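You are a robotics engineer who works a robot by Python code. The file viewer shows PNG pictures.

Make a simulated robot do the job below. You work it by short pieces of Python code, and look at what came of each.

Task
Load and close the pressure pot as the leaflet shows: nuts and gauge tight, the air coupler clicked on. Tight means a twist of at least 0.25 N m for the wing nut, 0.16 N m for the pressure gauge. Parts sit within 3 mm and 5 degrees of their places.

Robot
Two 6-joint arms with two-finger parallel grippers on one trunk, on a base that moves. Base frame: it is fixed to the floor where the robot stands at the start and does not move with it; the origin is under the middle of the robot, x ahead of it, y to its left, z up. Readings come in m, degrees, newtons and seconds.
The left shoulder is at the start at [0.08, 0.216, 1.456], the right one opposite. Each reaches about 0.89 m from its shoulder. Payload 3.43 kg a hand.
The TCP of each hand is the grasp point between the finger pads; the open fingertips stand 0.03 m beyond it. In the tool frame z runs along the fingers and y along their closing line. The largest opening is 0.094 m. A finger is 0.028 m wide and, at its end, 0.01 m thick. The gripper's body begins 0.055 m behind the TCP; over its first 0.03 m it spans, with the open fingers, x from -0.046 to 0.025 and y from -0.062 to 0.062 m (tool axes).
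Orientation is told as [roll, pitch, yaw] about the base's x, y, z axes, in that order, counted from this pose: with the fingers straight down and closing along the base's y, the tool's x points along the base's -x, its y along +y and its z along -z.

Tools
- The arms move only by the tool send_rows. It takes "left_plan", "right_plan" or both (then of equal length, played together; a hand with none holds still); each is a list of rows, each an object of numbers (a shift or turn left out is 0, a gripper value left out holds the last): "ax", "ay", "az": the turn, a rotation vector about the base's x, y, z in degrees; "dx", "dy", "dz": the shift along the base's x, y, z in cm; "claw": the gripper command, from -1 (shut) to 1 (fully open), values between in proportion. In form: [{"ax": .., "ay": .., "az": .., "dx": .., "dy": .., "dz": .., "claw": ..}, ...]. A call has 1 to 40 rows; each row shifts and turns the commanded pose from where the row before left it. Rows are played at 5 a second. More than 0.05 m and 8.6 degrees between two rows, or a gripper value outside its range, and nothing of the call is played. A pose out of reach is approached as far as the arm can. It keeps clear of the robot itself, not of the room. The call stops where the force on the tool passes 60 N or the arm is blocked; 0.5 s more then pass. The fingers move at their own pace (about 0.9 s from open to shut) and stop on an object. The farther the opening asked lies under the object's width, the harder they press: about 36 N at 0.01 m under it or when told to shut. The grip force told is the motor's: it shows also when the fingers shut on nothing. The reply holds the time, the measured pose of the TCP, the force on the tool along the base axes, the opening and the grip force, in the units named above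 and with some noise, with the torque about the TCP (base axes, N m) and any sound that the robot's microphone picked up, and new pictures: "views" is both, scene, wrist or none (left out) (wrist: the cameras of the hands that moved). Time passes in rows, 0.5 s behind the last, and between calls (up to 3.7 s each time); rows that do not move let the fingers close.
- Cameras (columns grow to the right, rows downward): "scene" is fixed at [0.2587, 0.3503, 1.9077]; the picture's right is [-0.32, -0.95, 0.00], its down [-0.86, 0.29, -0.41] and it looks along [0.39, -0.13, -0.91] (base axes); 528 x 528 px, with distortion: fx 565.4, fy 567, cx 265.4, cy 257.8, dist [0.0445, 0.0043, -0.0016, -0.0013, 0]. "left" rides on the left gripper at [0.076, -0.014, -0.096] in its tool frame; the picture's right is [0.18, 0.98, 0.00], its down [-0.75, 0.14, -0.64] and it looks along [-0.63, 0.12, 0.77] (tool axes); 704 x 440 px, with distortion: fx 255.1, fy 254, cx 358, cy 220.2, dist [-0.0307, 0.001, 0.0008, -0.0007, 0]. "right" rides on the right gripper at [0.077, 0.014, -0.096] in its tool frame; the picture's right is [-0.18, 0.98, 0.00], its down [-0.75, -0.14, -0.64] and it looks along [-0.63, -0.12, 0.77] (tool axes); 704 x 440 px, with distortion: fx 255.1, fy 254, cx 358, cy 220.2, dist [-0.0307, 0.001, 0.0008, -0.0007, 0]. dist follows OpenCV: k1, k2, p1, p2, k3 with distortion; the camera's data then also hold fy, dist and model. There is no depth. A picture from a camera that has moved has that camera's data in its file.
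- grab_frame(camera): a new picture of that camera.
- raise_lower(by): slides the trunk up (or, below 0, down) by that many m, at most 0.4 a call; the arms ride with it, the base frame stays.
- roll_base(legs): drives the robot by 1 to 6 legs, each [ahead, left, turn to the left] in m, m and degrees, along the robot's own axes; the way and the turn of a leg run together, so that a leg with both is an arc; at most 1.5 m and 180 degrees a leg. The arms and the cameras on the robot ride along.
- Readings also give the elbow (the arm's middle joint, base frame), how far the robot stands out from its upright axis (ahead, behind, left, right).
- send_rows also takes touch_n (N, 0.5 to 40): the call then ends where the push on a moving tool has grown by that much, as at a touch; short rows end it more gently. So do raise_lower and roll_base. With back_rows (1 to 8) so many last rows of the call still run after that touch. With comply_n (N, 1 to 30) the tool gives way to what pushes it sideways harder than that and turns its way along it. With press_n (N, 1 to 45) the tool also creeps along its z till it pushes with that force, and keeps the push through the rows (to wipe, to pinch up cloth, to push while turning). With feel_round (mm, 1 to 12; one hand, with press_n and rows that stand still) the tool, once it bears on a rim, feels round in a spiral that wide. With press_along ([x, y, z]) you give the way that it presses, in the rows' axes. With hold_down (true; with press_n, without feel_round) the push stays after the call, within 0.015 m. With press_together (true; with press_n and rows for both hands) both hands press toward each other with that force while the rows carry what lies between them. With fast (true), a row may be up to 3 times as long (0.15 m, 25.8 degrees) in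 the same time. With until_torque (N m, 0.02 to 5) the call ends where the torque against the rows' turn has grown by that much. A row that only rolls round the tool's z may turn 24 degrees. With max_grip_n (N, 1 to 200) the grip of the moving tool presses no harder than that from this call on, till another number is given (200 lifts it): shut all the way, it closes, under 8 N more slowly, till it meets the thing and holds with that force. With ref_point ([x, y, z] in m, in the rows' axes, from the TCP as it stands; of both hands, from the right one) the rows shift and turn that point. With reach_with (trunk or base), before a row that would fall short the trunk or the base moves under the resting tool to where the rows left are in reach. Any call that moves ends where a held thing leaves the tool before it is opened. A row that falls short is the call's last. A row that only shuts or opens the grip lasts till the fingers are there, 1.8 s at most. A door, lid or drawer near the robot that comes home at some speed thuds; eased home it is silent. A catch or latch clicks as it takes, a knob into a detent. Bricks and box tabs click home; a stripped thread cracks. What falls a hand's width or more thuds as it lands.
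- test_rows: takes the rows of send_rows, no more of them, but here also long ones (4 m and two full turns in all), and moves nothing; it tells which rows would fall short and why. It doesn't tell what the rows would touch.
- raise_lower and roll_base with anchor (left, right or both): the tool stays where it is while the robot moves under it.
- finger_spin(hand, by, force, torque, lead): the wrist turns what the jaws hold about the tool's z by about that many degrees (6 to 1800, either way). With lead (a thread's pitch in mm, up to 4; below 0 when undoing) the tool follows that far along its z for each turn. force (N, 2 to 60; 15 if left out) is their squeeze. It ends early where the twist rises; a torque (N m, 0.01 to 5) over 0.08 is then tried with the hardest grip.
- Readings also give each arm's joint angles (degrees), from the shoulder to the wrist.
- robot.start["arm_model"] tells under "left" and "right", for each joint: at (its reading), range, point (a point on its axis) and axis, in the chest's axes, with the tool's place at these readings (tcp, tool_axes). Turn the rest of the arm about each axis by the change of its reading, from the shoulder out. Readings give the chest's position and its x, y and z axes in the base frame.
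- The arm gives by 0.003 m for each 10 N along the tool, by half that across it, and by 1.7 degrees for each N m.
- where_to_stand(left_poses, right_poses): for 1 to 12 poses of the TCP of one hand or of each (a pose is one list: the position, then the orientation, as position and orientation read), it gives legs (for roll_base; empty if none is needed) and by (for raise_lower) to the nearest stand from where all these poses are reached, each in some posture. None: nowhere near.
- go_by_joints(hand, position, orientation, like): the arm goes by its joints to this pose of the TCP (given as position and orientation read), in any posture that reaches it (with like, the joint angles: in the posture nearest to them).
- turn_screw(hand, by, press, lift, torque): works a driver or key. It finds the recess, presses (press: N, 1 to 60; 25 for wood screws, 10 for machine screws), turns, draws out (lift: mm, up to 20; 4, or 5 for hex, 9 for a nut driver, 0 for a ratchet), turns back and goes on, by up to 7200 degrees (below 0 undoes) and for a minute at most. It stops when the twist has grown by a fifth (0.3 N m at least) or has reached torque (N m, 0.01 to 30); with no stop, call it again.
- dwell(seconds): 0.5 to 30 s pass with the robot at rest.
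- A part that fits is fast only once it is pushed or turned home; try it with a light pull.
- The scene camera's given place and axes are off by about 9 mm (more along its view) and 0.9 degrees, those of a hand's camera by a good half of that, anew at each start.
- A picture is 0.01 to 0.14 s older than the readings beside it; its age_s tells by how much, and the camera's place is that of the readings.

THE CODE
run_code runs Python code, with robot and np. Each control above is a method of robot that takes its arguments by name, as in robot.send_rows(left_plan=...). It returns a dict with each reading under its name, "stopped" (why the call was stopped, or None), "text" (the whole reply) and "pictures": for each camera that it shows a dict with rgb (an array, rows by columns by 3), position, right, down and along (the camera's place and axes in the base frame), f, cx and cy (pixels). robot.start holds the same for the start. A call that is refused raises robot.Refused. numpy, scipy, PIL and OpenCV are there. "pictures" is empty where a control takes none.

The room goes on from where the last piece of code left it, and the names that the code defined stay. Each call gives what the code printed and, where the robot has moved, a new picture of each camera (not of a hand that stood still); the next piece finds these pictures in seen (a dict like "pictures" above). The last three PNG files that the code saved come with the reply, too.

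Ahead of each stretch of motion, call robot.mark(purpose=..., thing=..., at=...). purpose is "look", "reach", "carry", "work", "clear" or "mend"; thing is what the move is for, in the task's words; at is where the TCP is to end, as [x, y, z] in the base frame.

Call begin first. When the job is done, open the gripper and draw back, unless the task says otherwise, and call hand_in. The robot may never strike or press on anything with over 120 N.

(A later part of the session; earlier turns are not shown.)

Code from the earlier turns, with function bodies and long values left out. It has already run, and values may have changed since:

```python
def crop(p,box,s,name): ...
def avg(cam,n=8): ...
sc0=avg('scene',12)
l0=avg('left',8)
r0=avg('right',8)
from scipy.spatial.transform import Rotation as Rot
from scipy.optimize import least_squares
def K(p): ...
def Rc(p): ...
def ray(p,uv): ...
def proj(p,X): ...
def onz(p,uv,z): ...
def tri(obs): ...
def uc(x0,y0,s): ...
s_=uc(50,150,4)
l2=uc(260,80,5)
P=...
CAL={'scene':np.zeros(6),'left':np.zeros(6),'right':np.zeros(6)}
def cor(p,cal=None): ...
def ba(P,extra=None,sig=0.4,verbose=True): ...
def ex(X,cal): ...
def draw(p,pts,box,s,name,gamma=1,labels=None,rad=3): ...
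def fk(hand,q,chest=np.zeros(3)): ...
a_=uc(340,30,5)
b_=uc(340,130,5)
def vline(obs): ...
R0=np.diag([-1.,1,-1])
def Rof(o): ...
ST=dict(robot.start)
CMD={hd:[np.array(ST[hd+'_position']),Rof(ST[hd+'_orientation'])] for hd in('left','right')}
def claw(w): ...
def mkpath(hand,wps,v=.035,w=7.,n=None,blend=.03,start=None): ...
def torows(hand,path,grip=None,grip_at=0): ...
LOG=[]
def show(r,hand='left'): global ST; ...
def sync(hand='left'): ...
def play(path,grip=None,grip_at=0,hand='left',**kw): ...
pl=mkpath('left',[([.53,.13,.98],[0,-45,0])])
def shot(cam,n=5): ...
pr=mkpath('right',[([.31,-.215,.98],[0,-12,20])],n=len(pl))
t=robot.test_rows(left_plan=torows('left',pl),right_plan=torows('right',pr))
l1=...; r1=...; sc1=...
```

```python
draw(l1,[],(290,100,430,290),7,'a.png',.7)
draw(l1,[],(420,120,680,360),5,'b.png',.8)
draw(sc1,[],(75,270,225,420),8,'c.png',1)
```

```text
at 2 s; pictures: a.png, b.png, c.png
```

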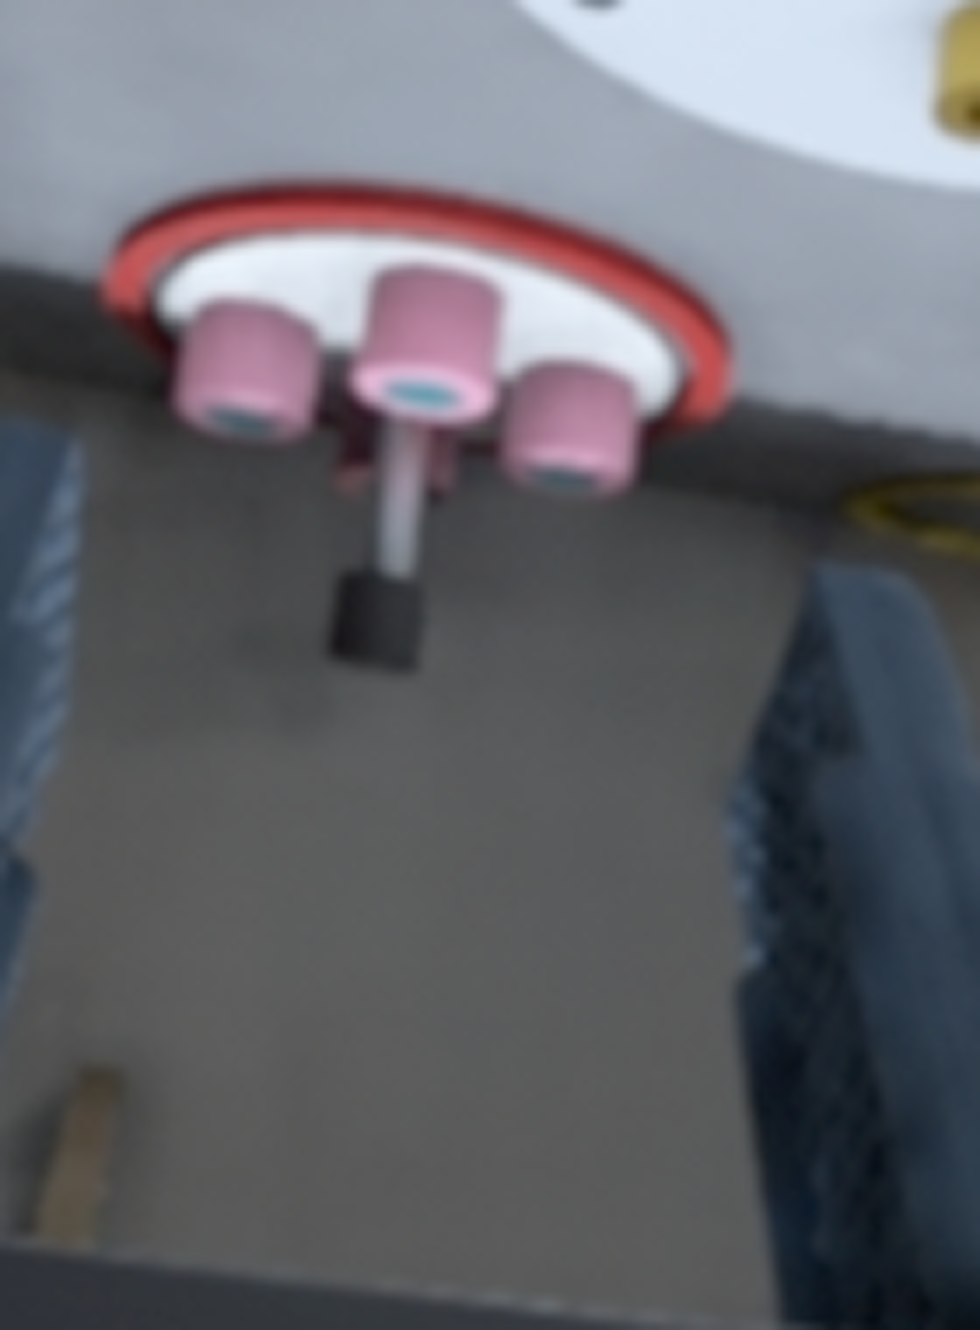

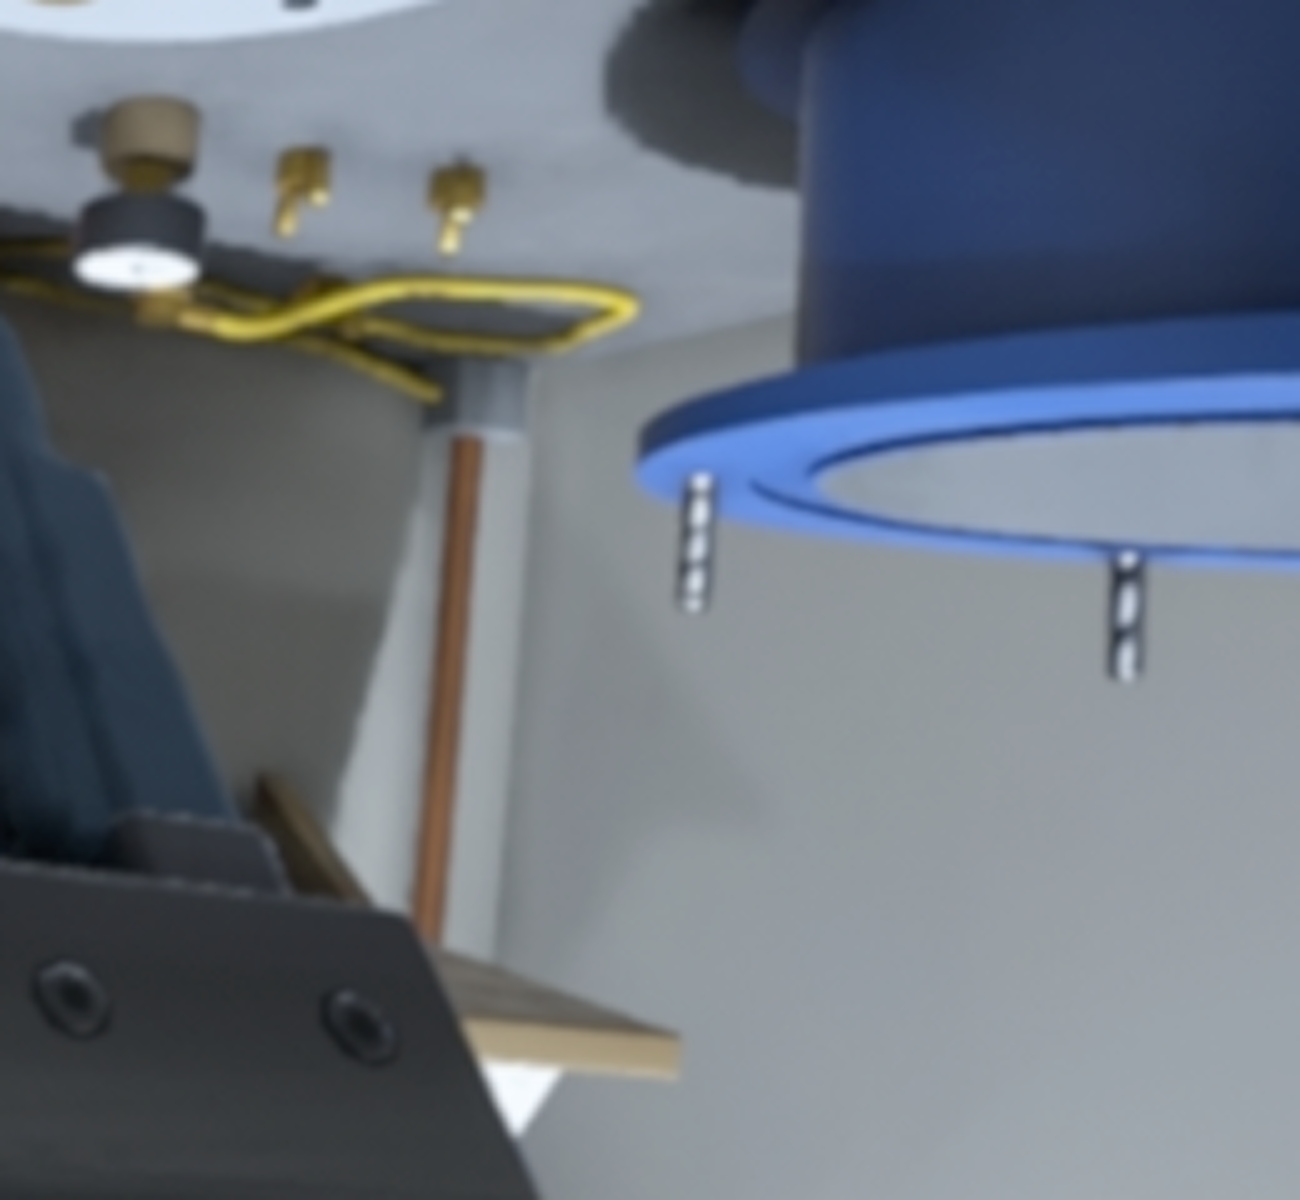

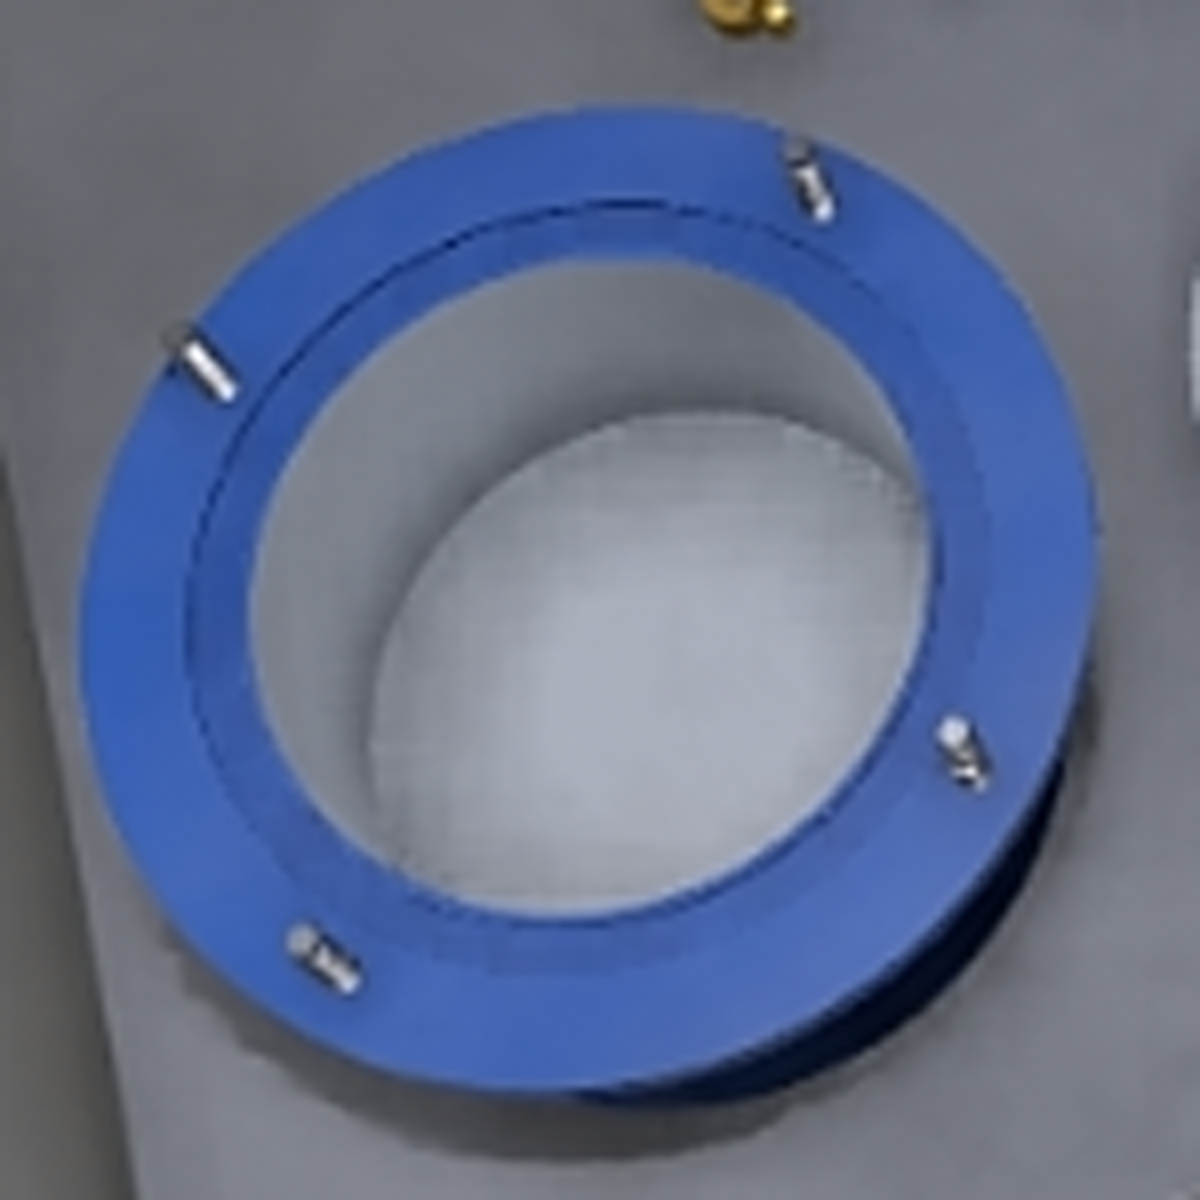

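```python
def blob(p,uv,rad=7,dark=True):
    g=p['rgb'].astype(float).mean(2); u,v=uv
    for it in range(3):
        yy,xx=np.mgrid[0:g.shape[0],0:g.shape[1]]; m=(xx-u)**2+(yy-v)**2<=rad**2
        bg=np.percentile(g[m],80 if dark else 20); w=np.clip((bg-g) if dark else (g-bg),0,None)*m; w=np.clip(w-.25*w.max(),0,.5*w.max())
        u,v=(w*xx).sum()/w.sum(),(w*yy).sum()/w.sum()
    return np.array([u,v])
def cor(p,cal=None,d=None):
    c=(cal or CAL)[p['cam']]; q=dict(p); R=Rc(p)
    pos=np.array(p['position'])+R@c[:3]; R2=R@Rot.from_rotvec(c[3:]).as_matrix()
    d=p.get('d') if d is None else d
    if d is not None:
        D=Rot.from_rotvec(d[3:]).as_matrix(); t=p.get('tcp',pos); pos=t+D@(pos-t)+d[:3]; R2=D@R2
    q['position']=pos; q['right'],q['down'],q['along']=R2.T
    return q
def ba(P,extra=None,sig=0.4,verbose=True):
    names=list(P); X0=np.array([tri([(cor(p),uv) for p,uv in P[k]])[0] if len(P[k])>1 else onz(cor(P[k][0][0]),P[k][0][1],.9) for k in names])
    cams=['scene','left','right']; pics=list({id(p):p for k in names for p,uv in P[k] if p['cam']!='scene'}.values()); n=len(pics)
    pri={'scene':np.r_[.005,.005,.012,[np.radians(.55)]*3],'left':np.r_[[.003]*3,[np.radians(.32)]*3],'right':np.r_[[.003]*3,[np.radians(.32)]*3]}
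    pp=np.r_[[.0006]*3,[np.radians(.15)]*3]
    grp={}
    for i,k in enumerate(names):
        for p,uv in P[k]: g=grp.setdefault(id(p),[p,[],[]]); g[1].append(i); g[2].append(uv)
    def f(x):
        cal={c:x[6*i:6*i+6] for i,c in enumerate(cams)}; dd={id(p):x[18+6*i:24+6*i] for i,p in enumerate(pics)}; XX=x[18+6*n:].reshape(-1,3)
        r=[cal[c]/pri[c] for c in cams]+[d/pp for d in dd.values()]
        for i,(p,idx,uv) in grp.items(): r.append(((proj(cor(p,cal,dd.get(i)),XX[idx])-np.array(uv))/sig).ravel())
        if extra: r.append(np.array(extra(dict(zip(names,XX)),cal)))
        return np.concatenate(r)
    s=least_squares(f,np.r_[np.concatenate([CAL[c] for c in cams]),np.concatenate([p.get('d',np.zeros(6)) for p in pics]),X0.ravel()],loss='soft_l1',f_scale=2,x_scale=1e-3,max_nfev=25)
    for i,c in enumerate(cams): CAL[c]=s.x[6*i:6*i+6]; print(c,CAL[c][:3]*1000,np.degrees(CAL[c][3:]))
    for i,p in enumerate(pics): p['d']=s.x[18+6*i:24+6*i]
    X=dict(zip(names,s.x[18+6*n:].reshape(-1,3)))
    if verbose:
        for k in names: print(k,X[k],[tuple(np.round(proj(cor(p),X[k])[0]-uv,1).tolist()) for p,uv in P[k]])
    return X
l0['tcp']=np.array(robot.start['left_position']); r0['tcp']=np.array(robot.start['right_position']); l0['ori']=robot.start['left_orientation']; l0['w']=.094
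a_=uc(290,100,7); b_=uc(420,120,5); c_=uc(75,270,8); e_=uc(0,90,4)
P['holeFR'].append((l1,blob(l1,(375,99)))); P['holeFL'].append((l1,blob(l1,(480,120),5))); P['holeNL'].append((l1,blob(l1,(582,39),12)))
P['gauge'].append((l1,b_(138,268)))
P['shelfLbot']=[(sc0,e_(268,514)),(l1,b_(681,1037))]
P['shelfLtop']=[(sc0,e_(256,493)),(l1,b_(678,1079))]
P['trayknobtop']=[(sc0,s_(899,85)),(l1,a_(372,660))]
P['moldN']=[(sc0,s_(925,218)),(l1,a_(425,393))]; P['moldL']=[(sc0,s_(819,171)),(l1,a_(564,477))]; P['moldR']=[(sc0,s_(979,125)),(l1,a_(240,420))]
P['studFRtop']=[(sc1,c_(796,150)),(l1,b_(693,609))]; P['studFRbase']=[(sc1,c_(824,209)),(l1,b_(701,478))]
P['studFLtop']=[(sc1,c_(176,335)),(l1,b_(1125,679))]; P['studFLbase']=[(sc1,c_(224,388)),(l1,b_(1128,553))]
P['studNRtop']=[(sc1,c_(953,730)),(l0,l2(383,726))]; P['studNRbase']=[(sc1,c_(976,778)),(l0,l2(396,600))]
P['studNLtop'][0]=(sc1,c_(299,940)); P['studNLbase'][0]=(sc1,c_(347,980))
def ex(X,cal):
    r=[(X['cornerR'][2]-X['cornerL'][2])/5e-4]
    for H in ([X['hole'+k] for k in('NR','NL','FL','FR')],[X['stud'+k+'top'] for k in('NR','NL','FL','FR')],[X['stud'+k+'base'] for k in('NR','NL','FL','FR')]):
        r+=[(H[i][2]-H[0][2])/2e-4 for i in(1,2,3)]
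        a=H[2]-H[0]; b=H[1]-H[3]
        r+=list((H[0]+H[2]-H[1]-H[3])[:2]/2e-4)+[(a[0]-b[1])/2e-4,(a[1]+b[0])/2e-4,(np.linalg.norm(a)-np.linalg.norm(X['holeNR']-X['holeFL']))/2e-4]
    for k in('NR','NL','FL','FR'): r+=list((X['stud'+k+'base']-X['stud'+k+'top'])[:2]/2e-4)
    return r
X=ba(P,ex); sc=cor(sc0)
for k,uv in(('braceR',a_(103,1070)),('braceL',b_(265,778))):
    o,d=ray(cor(l1),uv); print(k,o+d*(1.05-o[0])/d[0])
```

```text
scene [-4.944   4.0741 11.1036] [ 0.3691 -0.6517  0.2343]
left [  2.9508  -2.4856 -10.6023] [-0.1856  0.2206 -0.4461]
right [-5.0957 -1.625  -0.9995] [ 0.1586 -0.0309  0.168 ]
holeNR [0.5529 0.1497 0.8102] [(-0.0, -0.0), (-0.3, -0.2), (0.0, -0.0)]
holeNL [0.5497 0.2886 0.8103] [(-0.1, -0.3), (0.1, -0.3), (0.2, 0.2), (-0.2, -0.1)]
holeFR [0.6918 0.1529 0.8102] [(-0.1, -0.0), (-0.2, 0.0), (0.2, 0.1)]
holeFL [0.6886 0.2918 0.8102] [(0.2, 0.1), (0.1, 0.1), (0.0, 0.2)]
knob [0.62   0.2205 0.8462] [(0.1, 0.3), (-0.0, 0.3), (0.1, -0.1)]
nip [0.5654 0.2194 0.8357] [(0.2, 0.6), (-0.0, 0.3), (0.1, 0.0)]
port [0.6748 0.2223 0.8258] [(0.0, -0.1), (0.0, -0.1)]
nutR [0.522  0.0435 0.8131] [(-0.2, -0.3), (-0.0, -0.2), (-0.1, 0.0)]
cornerR [0.4515 0.0155 0.8015] [(0.3, 0.1), (0.1, 0.1)]
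cornerL [0.4554 0.6206 0.8016] [(-0.3, -0.1), (-0.1, -0.2)]
gauge [0.7878 0.3016 0.8537] [(-0.0, 0.1), (-0.1, 0.0), (0.0, 0.0)]
studNLbase [0.535  0.5426 0.92  ] [(-0.2, -0.5), (-0.1, 0.4)]
studNLtop [0.5351 0.5426 0.954 ] [(0.6, 0.2), (0.4, 0.1)]
shelfLbot [0.79   0.5304 1.0863] [(-0.0, 0.0), (-0.0, 0.0)]
shelfLtop [0.7908 0.5305 1.101 ] [(-0.2, 0.4), (-0.4, 0.1)]
trayknobtop [0.8872 0.1401 0.897 ] [(0.1, -0.1), (0.1, -0.0)]
moldN [0.8412 0.1411 0.8349] [(-0.1, 0.0), (-0.1, 0.0)]
moldL [0.887  0.1864 0.8359] [(0.0, -0.0), (0.0, -0.0)]
moldR [0.8867 0.094  0.8358] [(0.0, -0.0), (0.0, -0.0)]
studFRtop [0.6731 0.4027 0.9541] [(0.0, 0.2), (0.2, 0.1)]
studFRbase [0.6731 0.4026 0.9201] [(-0.5, -0.4), (0.2, -0.4)]
studFLtop [0.6741 0.5416 0.9541] [(0.4, 0.1), (-0.0, -0.2)]
studFLbase [0.674  0.5416 0.92  ] [(-0.3, -0.2), (0.0, 0.0)]
studNRtop [0.5341 0.4037 0.9541] [(0.2, 0.5), (-0.1, 0.1)]
studNRbase [0.5341 0.4037 0.92  ] [(-0.2, -0.5), (-0.2, -0.4)]
braceR [1.05   0.0737 1.028 ]
braceL [1.05   0.5295 1.0314]
at 2 s; pictures: none, as the robot has not moved
```

```python
def toolT(p):
    R=Rof(p['ori']).as_matrix()@R0; t=p['tcp']
    if 'd' in p: R=Rot.from_rotvec(p['d'][3:]).as_matrix()@R; t=t+p['d'][:3]
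    return t,R
def t2b(p,pts):
    t,R=toolT(p); return np.atleast_2d(pts)@R.T+t
def b2t(p,pts):
    t,R=toolT(p); return (np.array(pts)-t)@R
for p,nm in((l0,'a.png'),(l1,'b.png')):
    w=p['w']/2
    pts=[[x,s*y,z] for s in(-1,1) for x,y,z in[(0,w,.03),(.007,w,.03),(-.007,w,.03),(.014,w,.03),(-.014,w,.03),(.014,w,0),(-.014,w,0),(0,w,0),(.014,w,-.03),(-.014,w,-.03),(.025,.062,-.055)]]
    draw(p,t2b(p,pts),(130,130,540,370),4,nm,.55)
```

```text
at 2 s; pictures: a.png, b.png
```

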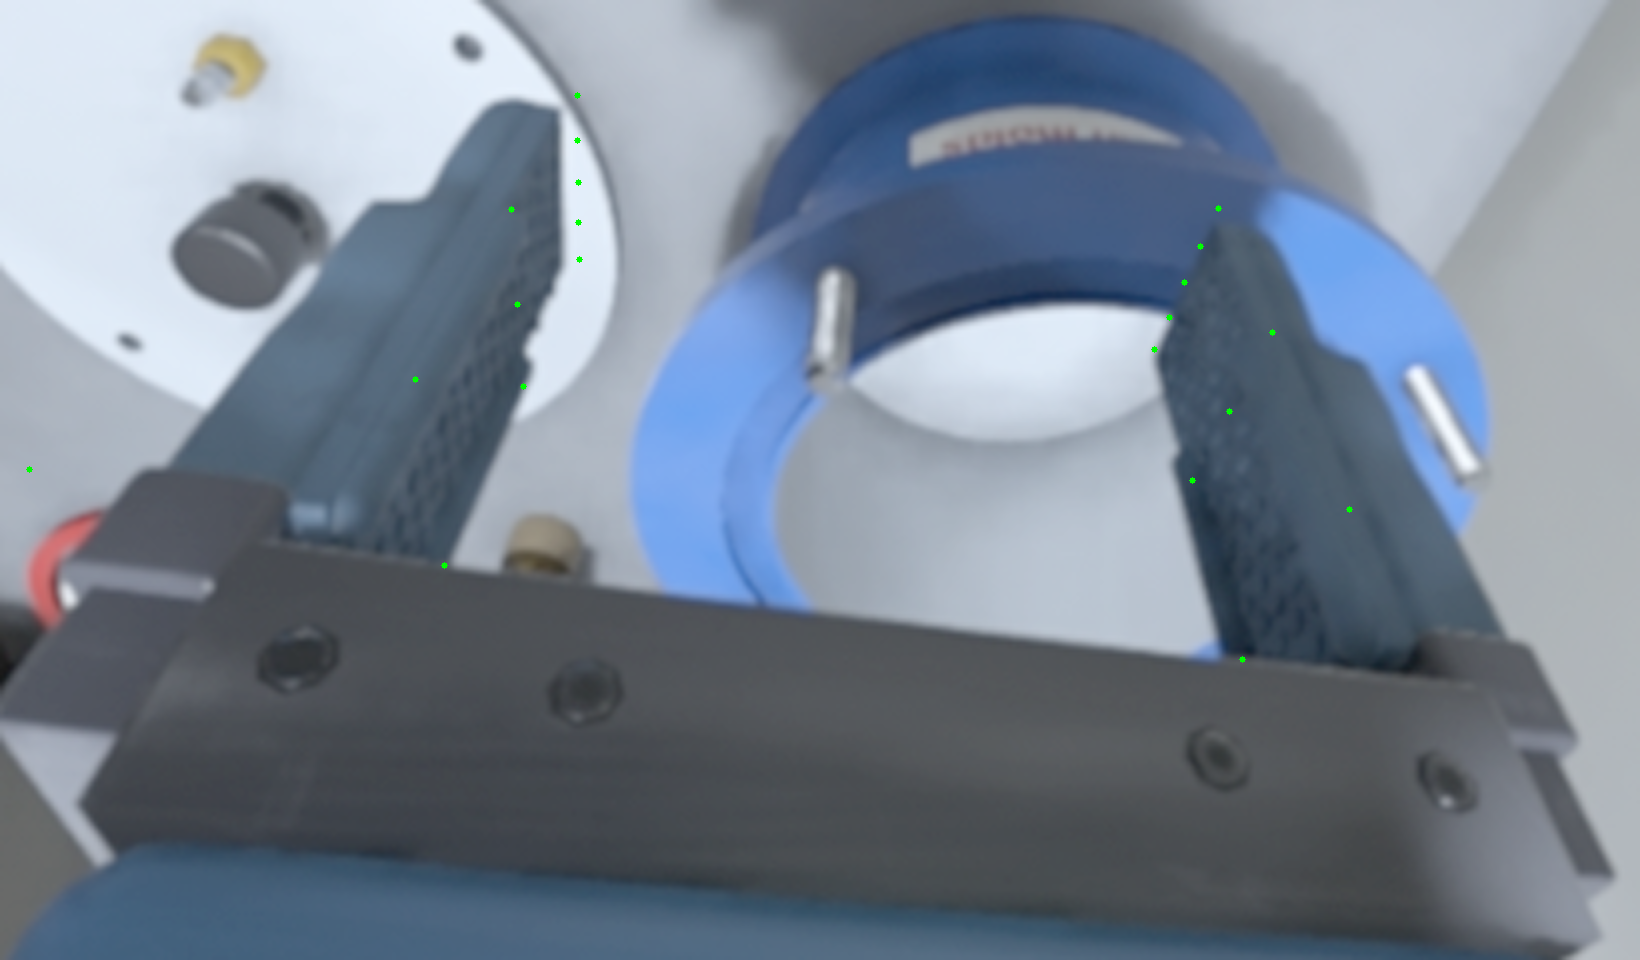

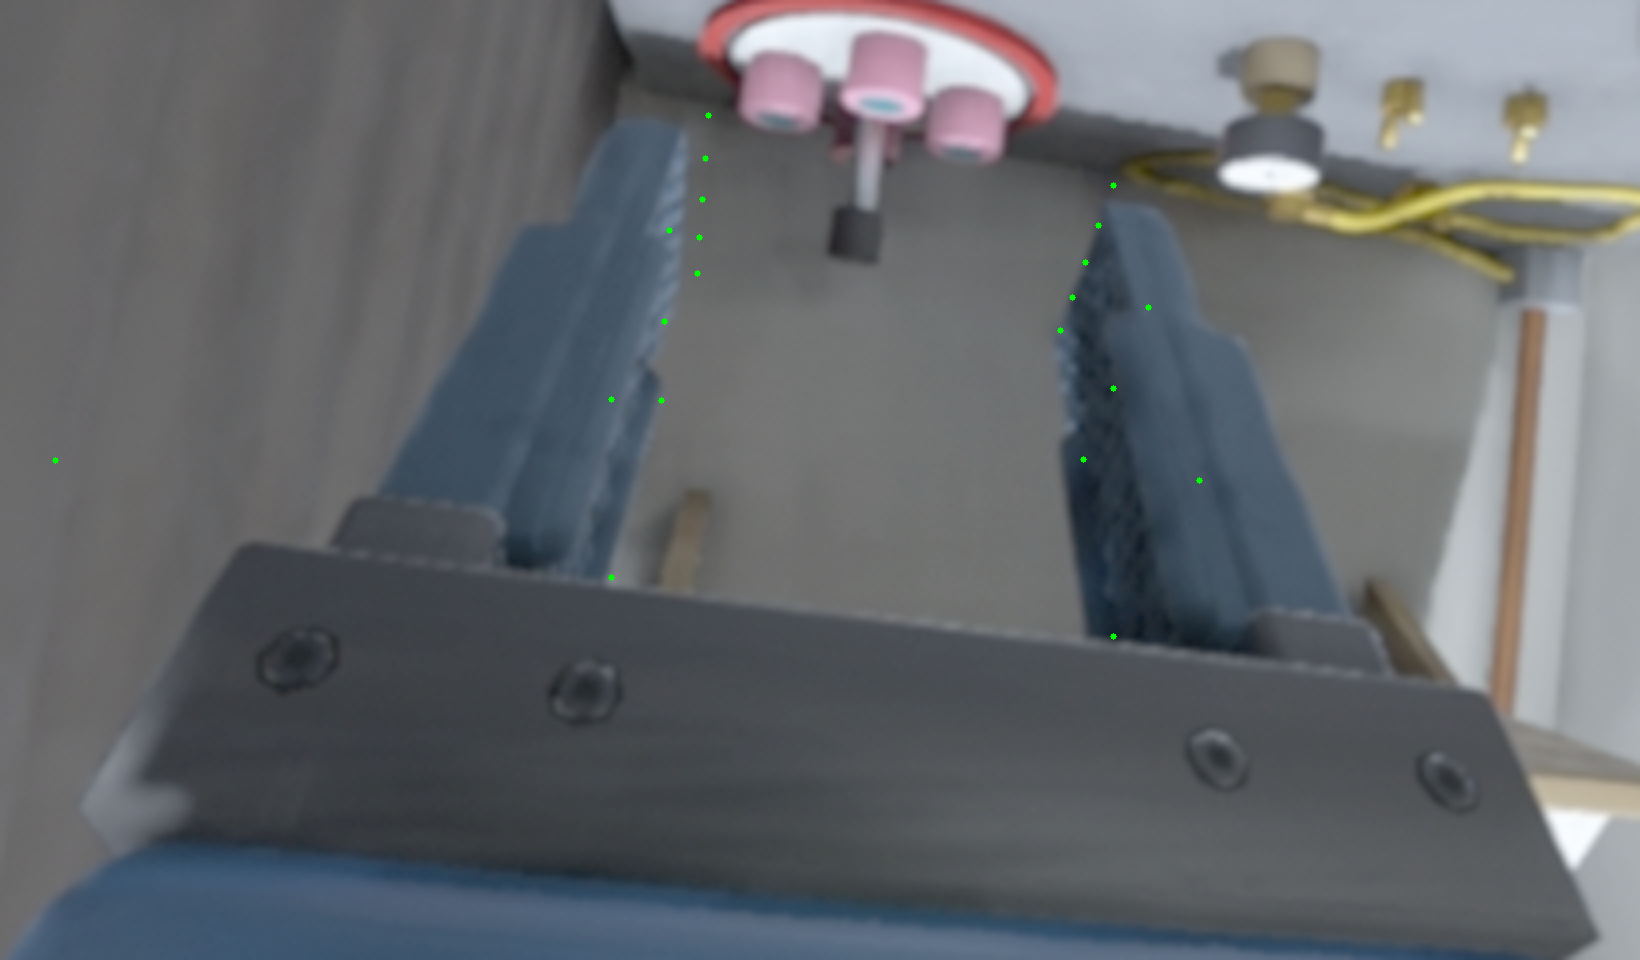

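```python
r0['ori']=robot.start['right_orientation']; r0['w']=.0943
draw(r0,[],(170,130,580,370),4,'a.png',.55)
```

```text
at 2 s; pictures: a.png
```

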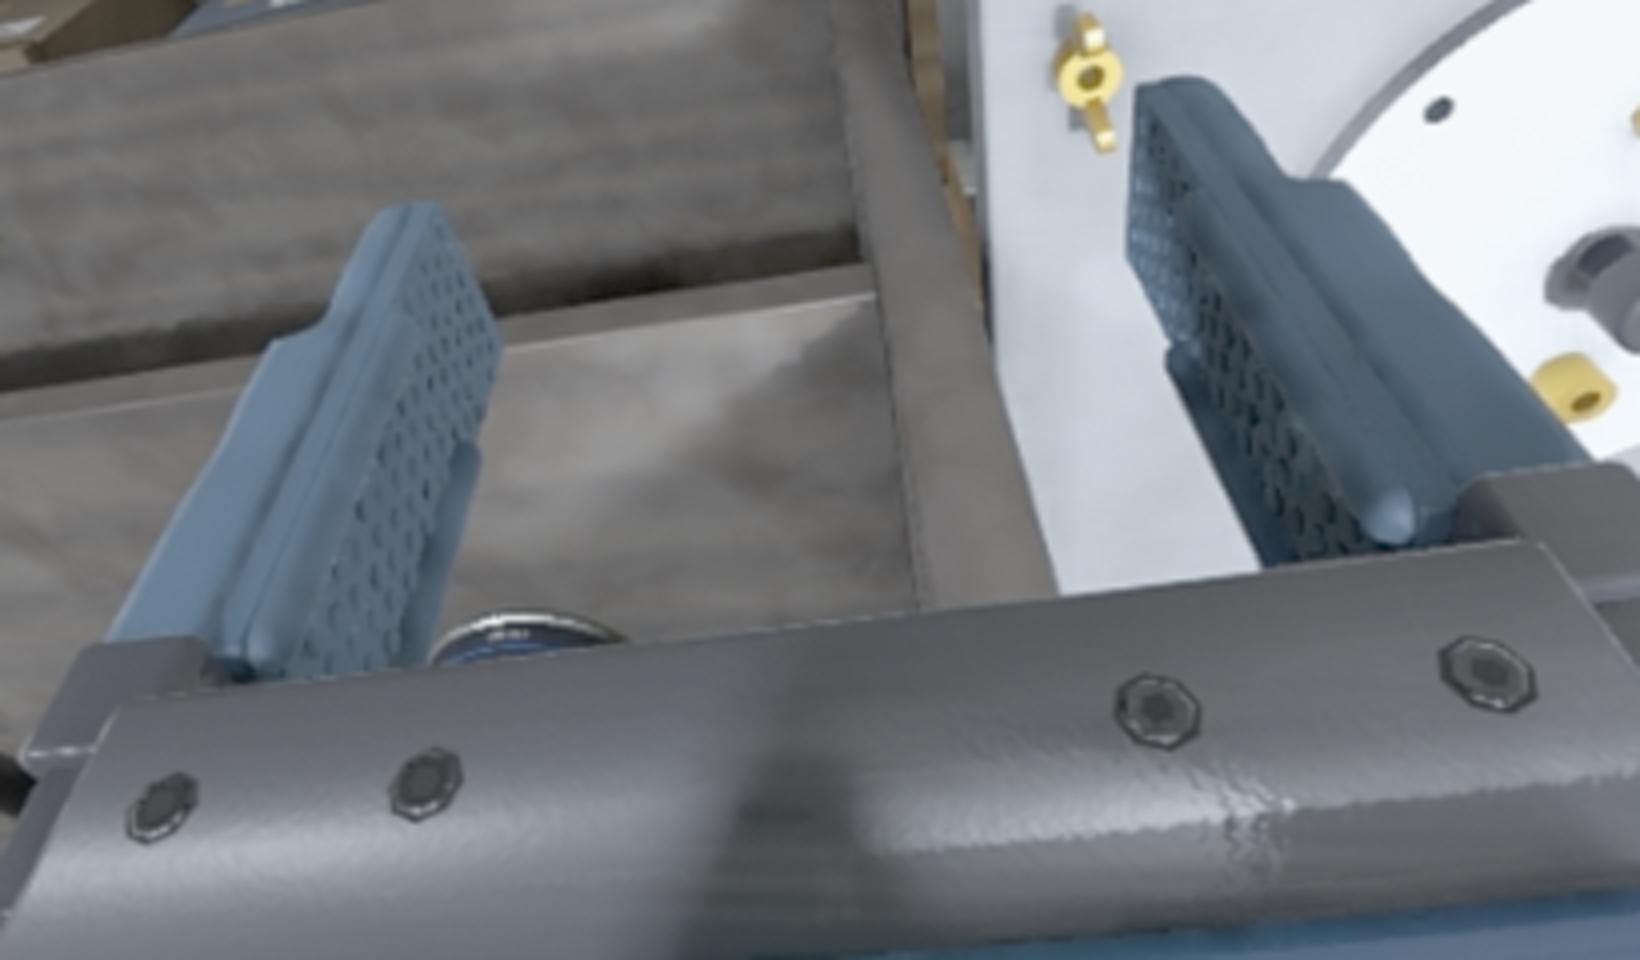

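```python
AUX={'tip':np.array([.014,0,.03]),'scrA':np.array([.025,.04,-.06]),'scrB':np.array([.025,.022,-.06])}
def ba(P,extra=None,sig=0.4,verbose=True):
    names=list(P); X0=np.array([tri([(cor(p),uv) for p,uv in P[k]])[0] if len(P[k])>1 else onz(cor(P[k][0][0]),P[k][0][1],.9) for k in names]+list(AUX.values()))
    cams=['scene','left','right']; pics=list({id(p):p for k in names for p,uv in P[k] if p['cam']!='scene'}.values()); n=len(pics)
    pri={'scene':np.r_[.005,.005,.012,[np.radians(.55)]*3],'left':np.r_[.003,.003,.006,[np.radians(.35)]*3],'right':np.r_[.003,.003,.006,[np.radians(.35)]*3]}
    pp=np.r_[[.0007]*3,[np.radians(.15)]*3]
    grp={}; alln=names+list(AUX)
    for i,k in enumerate(names):
        for p,uv in P[k]: g=grp.setdefault(id(p),[p,[],[]]); g[1].append(i); g[2].append(uv)
    def f(x):
        cal={c:x[6*i:6*i+6] for i,c in enumerate(cams)}; dd={id(p):x[18+6*i:24+6*i] for i,p in enumerate(pics)}; XX=x[18+6*n:].reshape(-1,3)
        r=[cal[c]/pri[c] for c in cams]+[d/pp for d in dd.values()]
        for i,(p,idx,uv) in grp.items(): r.append(((proj(cor(p,cal,dd.get(i)),XX[idx])-np.array(uv))/sig).ravel())
        if extra: r.append(np.array(extra(dict(zip(alln,XX)),cal)))
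        return np.concatenate(r)
    s=least_squares(f,np.r_[np.concatenate([CAL[c] for c in cams]),np.concatenate([p.get('d',np.zeros(6)) for p in pics]),X0.ravel()],loss='soft_l1',f_scale=2,x_scale=1e-3,max_nfev=15)
    for i,c in enumerate(cams): CAL[c]=s.x[6*i:6*i+6]; print(c,CAL[c][:3]*1000,np.degrees(CAL[c][3:]))
    for i,p in enumerate(pics): p['d']=s.x[18+6*i:24+6*i]; print('  pic',p['cam'],p['tcp'],(p['d'][:3]*1000).round(1),np.degrees(p['d'][3:]).round(2))
    X=dict(zip(alln,s.x[18+6*n:].reshape(-1,3)))
    for k in AUX: AUX[k]=X[k]
    print(AUX)
    if verbose:
        for k in names: print(k,X[k],[tuple(np.round(proj(cor(p),X[k])[0]-uv,1).tolist()) for p,uv in P[k]])
    return X
def intool(p):
    R=Rof(p['ori']).as_matrix()@R0; q={k:p[k] for k in('f','fy','cx','cy','dist','cam')}
    q['position']=(np.array(p['position'])-p['tcp'])@R
    for k in('right','down','along'): q[k]=np.array(p[k])@R
    return q
TC={'left':intool(l0),'right':intool(r0)}
print({k:v for k,v in intool(l0).items() if k in('position','right','along')},{k:v for k,v in intool(l1).items() if k in('position','right','along')})
fl=uc(130,130,4); fr=uc(170,130,4)
TIPS=[('left',.094,[fl(560,108),fl(561,268),fl(1219,222),fl(1157,358)]),('left',.060,[fl(686,125),fl(681,285),fl(1108,202),fl(1056,342)]),('right',.094,[fr(436,203),fr(503,346),fr(1136,86),fr(1126,254)])]
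SCR=[('left',[fl(298,659),fl(1448,781),fl(586,691),fl(1218,758)]),('right',[fr(162,807),fr(1487,674),fr(426,784),fr(1157,711)])]
def toolres(X,cal):
    r=[];a,b,c=X['tip']; C={k:cor(TC[k],cal) for k in TC}
    for cam,w,uv in TIPS:
        y=w/2+b; r+=list((proj(C[cam],[[a,-y,c],[-a,-y,c],[a,y,c],[-a,y,c]])-uv).ravel()/.7)
    m=np.array([1,-1,1])
    for cam,uv in SCR: r+=list((proj(C[cam],[X['scrA']*m,X['scrA'],X['scrB']*m,X['scrB']])-uv).ravel()/.5)
    return r+[(a-.014)/.001,b/.0005,(c-.03)/.001]
ex2=lambda X,cal: ex(X,cal)+toolres(X,cal)
X=ba(P,ex2); sc=cor(sc0); print(np.round(toolres(X,CAL),1))
```

```text
{'position': array([ 0.0748, -0.0149, -0.0949]), 'right': array([ 0.1867,  0.9824, -0.0039]), 'along': array([-0.6297,  0.1226,  0.7671])} {'position': array([ 0.0752, -0.0152, -0.0962]), 'right': array([ 0.1831,  0.9831, -0.0013]), 'along': array([-0.6315,  0.1186,  0.7663])}
scene [-4.9396  4.1647 11.2203] [ 0.3681 -0.6532  0.23  ]
left [  4.1354  -4.172  -10.4305] [-0.2324  0.1858 -0.4557]
right [-5.0967 -1.8788  0.6565] [0.1551 0.0052 0.1771]
  pic right [ 0.4591 -0.0404  0.9996] [-0.5  0.1  0.4] [ 0.06  0.01 -0.01]
  pic left [0.4879 0.4088 1.0001] [ 1.  -0.8  1.4] [-0.01 -0.08 -0.03]
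  pic left [0.5297 0.1298 0.9784] [ 0.2 -0.2  0.6] [-0.08 -0.02  0.06]
{'tip': array([0.0136, 0.001 , 0.0299]), 'scrA': array([ 0.0226,  0.0403, -0.0632]), 'scrB': array([ 0.0223,  0.0222, -0.063 ])}
holeNR [0.553  0.1497 0.81  ] [(-0.0, -0.0), (-0.4, -0.3), (0.1, 0.0)]
holeNL [0.5497 0.2887 0.81  ] [(-0.1, -0.3), (0.3, -0.4), (0.1, 0.3), (-0.2, -0.2)]
holeFR [0.6919 0.153  0.81  ] [(-0.1, -0.0), (-0.1, -0.0), (0.0, 0.1)]
holeFL [0.6887 0.2919 0.8099] [(0.1, 0.1), (0.1, 0.1), (-0.0, 0.2)]
knob [0.6201 0.2205 0.8459] [(0.1, 0.2), (-0.0, 0.3), (0.1, -0.1)]
nip [0.5655 0.2194 0.8353] [(0.2, 0.6), (-0.0, 0.3), (0.1, 0.0)]
port [0.6747 0.2223 0.8256] [(0.1, -0.1), (0.0, -0.0)]
nutR [0.5219 0.0436 0.8131] [(-0.3, -0.3), (-0.1, -0.3), (-0.1, 0.1)]
cornerR [0.4518 0.0157 0.8014] [(0.2, -0.1), (0.1, 0.1)]
cornerL [0.4552 0.6202 0.8018] [(-0.1, -0.2), (-0.1, -0.3)]
gauge [0.7877 0.3016 0.8534] [(-0.0, 0.1), (-0.1, 0.1), (0.0, -0.0)]
studNLbase [0.535  0.5428 0.9202] [(-0.4, -0.5), (0.0, 0.8)]
studNLtop [0.5351 0.5428 0.9536] [(0.6, 0.3), (0.2, 0.1)]
shelfLbot [0.79   0.5305 1.0861] [(0.0, -0.0), (-0.0, 0.0)]
shelfLtop [0.7909 0.5306 1.1008] [(-0.2, 0.4), (-0.5, 0.1)]
trayknobtop [0.8871 0.1402 0.8969] [(0.1, -0.1), (0.1, -0.0)]
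moldN [0.8412 0.1413 0.8348] [(-0.1, 0.0), (-0.1, 0.0)]
moldL [0.887  0.1864 0.8358] [(-0.0, -0.0), (-0.0, -0.0)]
moldR [0.8867 0.0941 0.8357] [(-0.0, -0.0), (-0.0, 0.0)]
studFRtop [0.6728 0.4025 0.9537] [(0.2, 0.3), (0.3, 0.0)]
studFRbase [0.6728 0.4025 0.9203] [(-0.4, -0.3), (0.2, -0.1)]
studFLtop [0.6741 0.5416 0.9537] [(0.5, 0.1), (0.0, -0.3)]
studFLbase [0.674  0.5415 0.9203] [(-0.3, -0.3), (0.1, 0.3)]
studNRtop [0.5338 0.4038 0.9537] [(0.2, 0.7), (-0.2, -0.2)]
studNRbase [0.5337 0.4038 0.9203] [(-0.2, -0.4), (-0.3, -0.2)]
[ 0.3 -0.1  1.3 -0.5 -1.  -0.1 -1.   0.  -0.5  1.3 -2.1 -0.5  0.1  0.2  0.   0.3  0.7 -0.7  0.   0.8  0.  -0.9  0.4  0.2 -0.   0.3  0.6 -1.  -0.1
  0.4  0.6 -0.4  0.1  0.3 -0.2  0.2  0.1 -0.1 -0.4  0.  -0.4  2.  -0.1]
at 2 s; pictures: none, as the robot has not moved
```

```python
robot.mark(purpose='reach',thing='mould tray',at=[.70,.21,.98])
r=show(robot.roll_base(legs=[[.17,.08,0]]),'both'); print(r['robot x, y, heading'],r['stands out'])
sync('left');sync('right')
l2_=shot('left'); r2=shot('right'); sc2=shot('scene')
print({k:v for k,v in intool(l2_).items() if k in('position','right','along')})
```

```text
t: 4.6 | left_position: [0.7001, 0.2073, 0.9804] | left_orientation: [0.3, -44.9, -0.3] | left_ft_force: [-0.3, -0.3, 0.3] | left_wrist_torque: [0.04, 0.02, 0.0] | left_grip_width: 0.0598 | left_finger_force: 0.0 | left_joint angles: [-15.6, -5.9, 0.0, 108.4, -12.6, -59.4, 17.5] | right_position: [0.4775, -0.1372, 0.9797] | right_orientation: [0.1, -12.2, 20.1] | right_ft_force: [-0.1, 0.6, 0.1] | right_wrist_torque: [0.01, 0.0, -0.06] | right_grip_width: 0.0943 | right_finger_force: 0.0 | right_joint angles: [4.2, -25.4, 0.0, 134.2, 5.0, -97.8, -23.1] | chest position: [0.1684, 0.0762, 1.4554]  
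[0.1694, 0.0769, -0.1] [0.56, 0.376, 0.374, 0.374]
{'position': array([ 0.0771, -0.0133, -0.0967]), 'right': array([0.1837, 0.983 , 0.001 ]), 'along': array([-0.6314,  0.1172,  0.7665])}
at 5 s; pictures: scene, right, left
```

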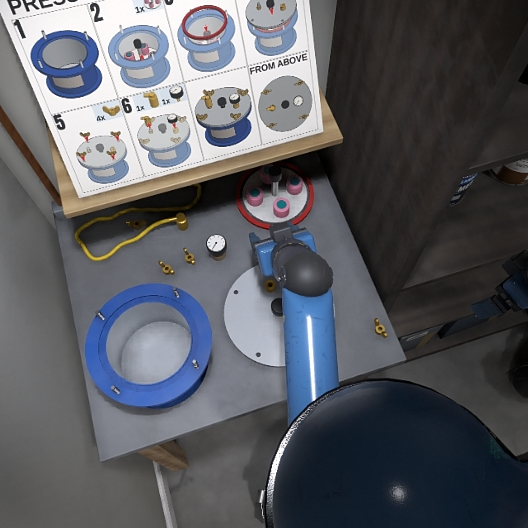

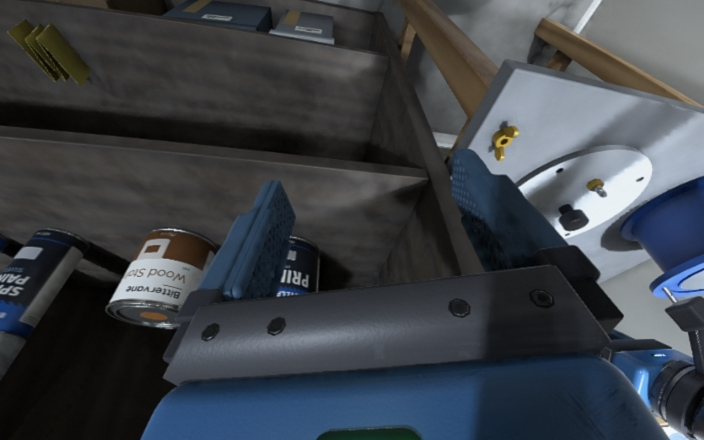

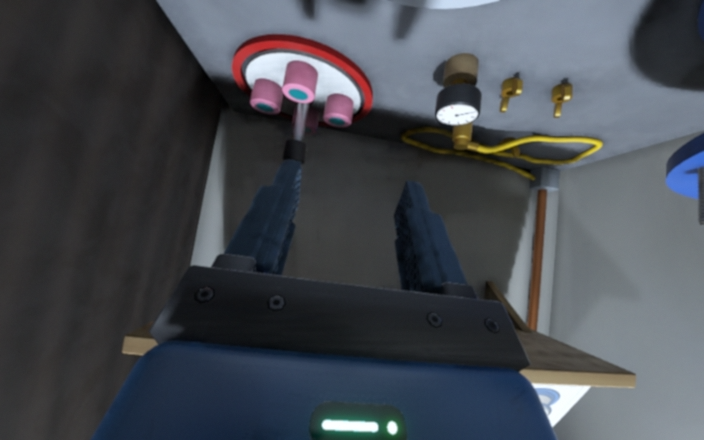

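```python
az=np.radians(10.6); el=np.arccos(.7666)
for cam,s in(('left',1),('right',-1)):
    al=np.array([-np.sin(el)*np.cos(az),s*np.sin(el)*np.sin(az),np.cos(el)]); ri=np.array([s*np.sin(az),np.cos(az),0])
    TC[cam].update(position=np.array([.0762 if s>0 else .0767,-s*.0143,-.096]),right=ri,along=al,down=np.cross(al,ri))
def fromcam(p):
    R=Rc(p)@Rc(TC[p['cam']]).T; p['tcp']=np.array(p['position'])-R@TC[p['cam']]['position']; p['ori']=Rot.from_matrix(R@R0).as_euler('xyz',degrees=True); return p['tcp'],p['ori'].round(2)
for p in(l0,l1,l2_,r0,r1,r2): print(fromcam(p))
def shot(cam,n=5):
    p=avg(cam,n); p['cam']=cam
    if cam!='scene': p['cmd']=list(CMD[cam]); p['q']=ST[cam+'_joint angles']; p['w']=ST[cam+'_grip_width']; p['read']=np.array(ST[cam+'_position']); print('   pose by picture',*fromcam(p))
    return p
draw(l2_,[],(225,25,385,175),8,'a.png',.7)
draw(l2_,[],(395,45,615,195),7,'b.png',.7)
draw(l2_,[],(100,300,660,440),3,'c.png',.7)
```

```text
(array([0.4891, 0.4088, 0.9989]), array([0.11, 0.09, 0.06]))
(array([0.5303, 0.129 , 0.9793]), array([  0.32, -44.82,  -0.37]))
(array([0.699 , 0.2081, 0.9803]), array([  0.26, -44.92,  -0.33]))
(array([ 0.4594, -0.0406,  1.0002]), array([ 0.01, -0.04,  0.04]))
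(array([ 0.3096, -0.2134,  0.9806]), array([  0.11, -12.13,  20.1 ]))
(array([ 0.4778, -0.1366,  0.9796]), array([  0.1 , -12.13,  20.04]))
at 5 s; pictures: a.png, b.png, c.png
```

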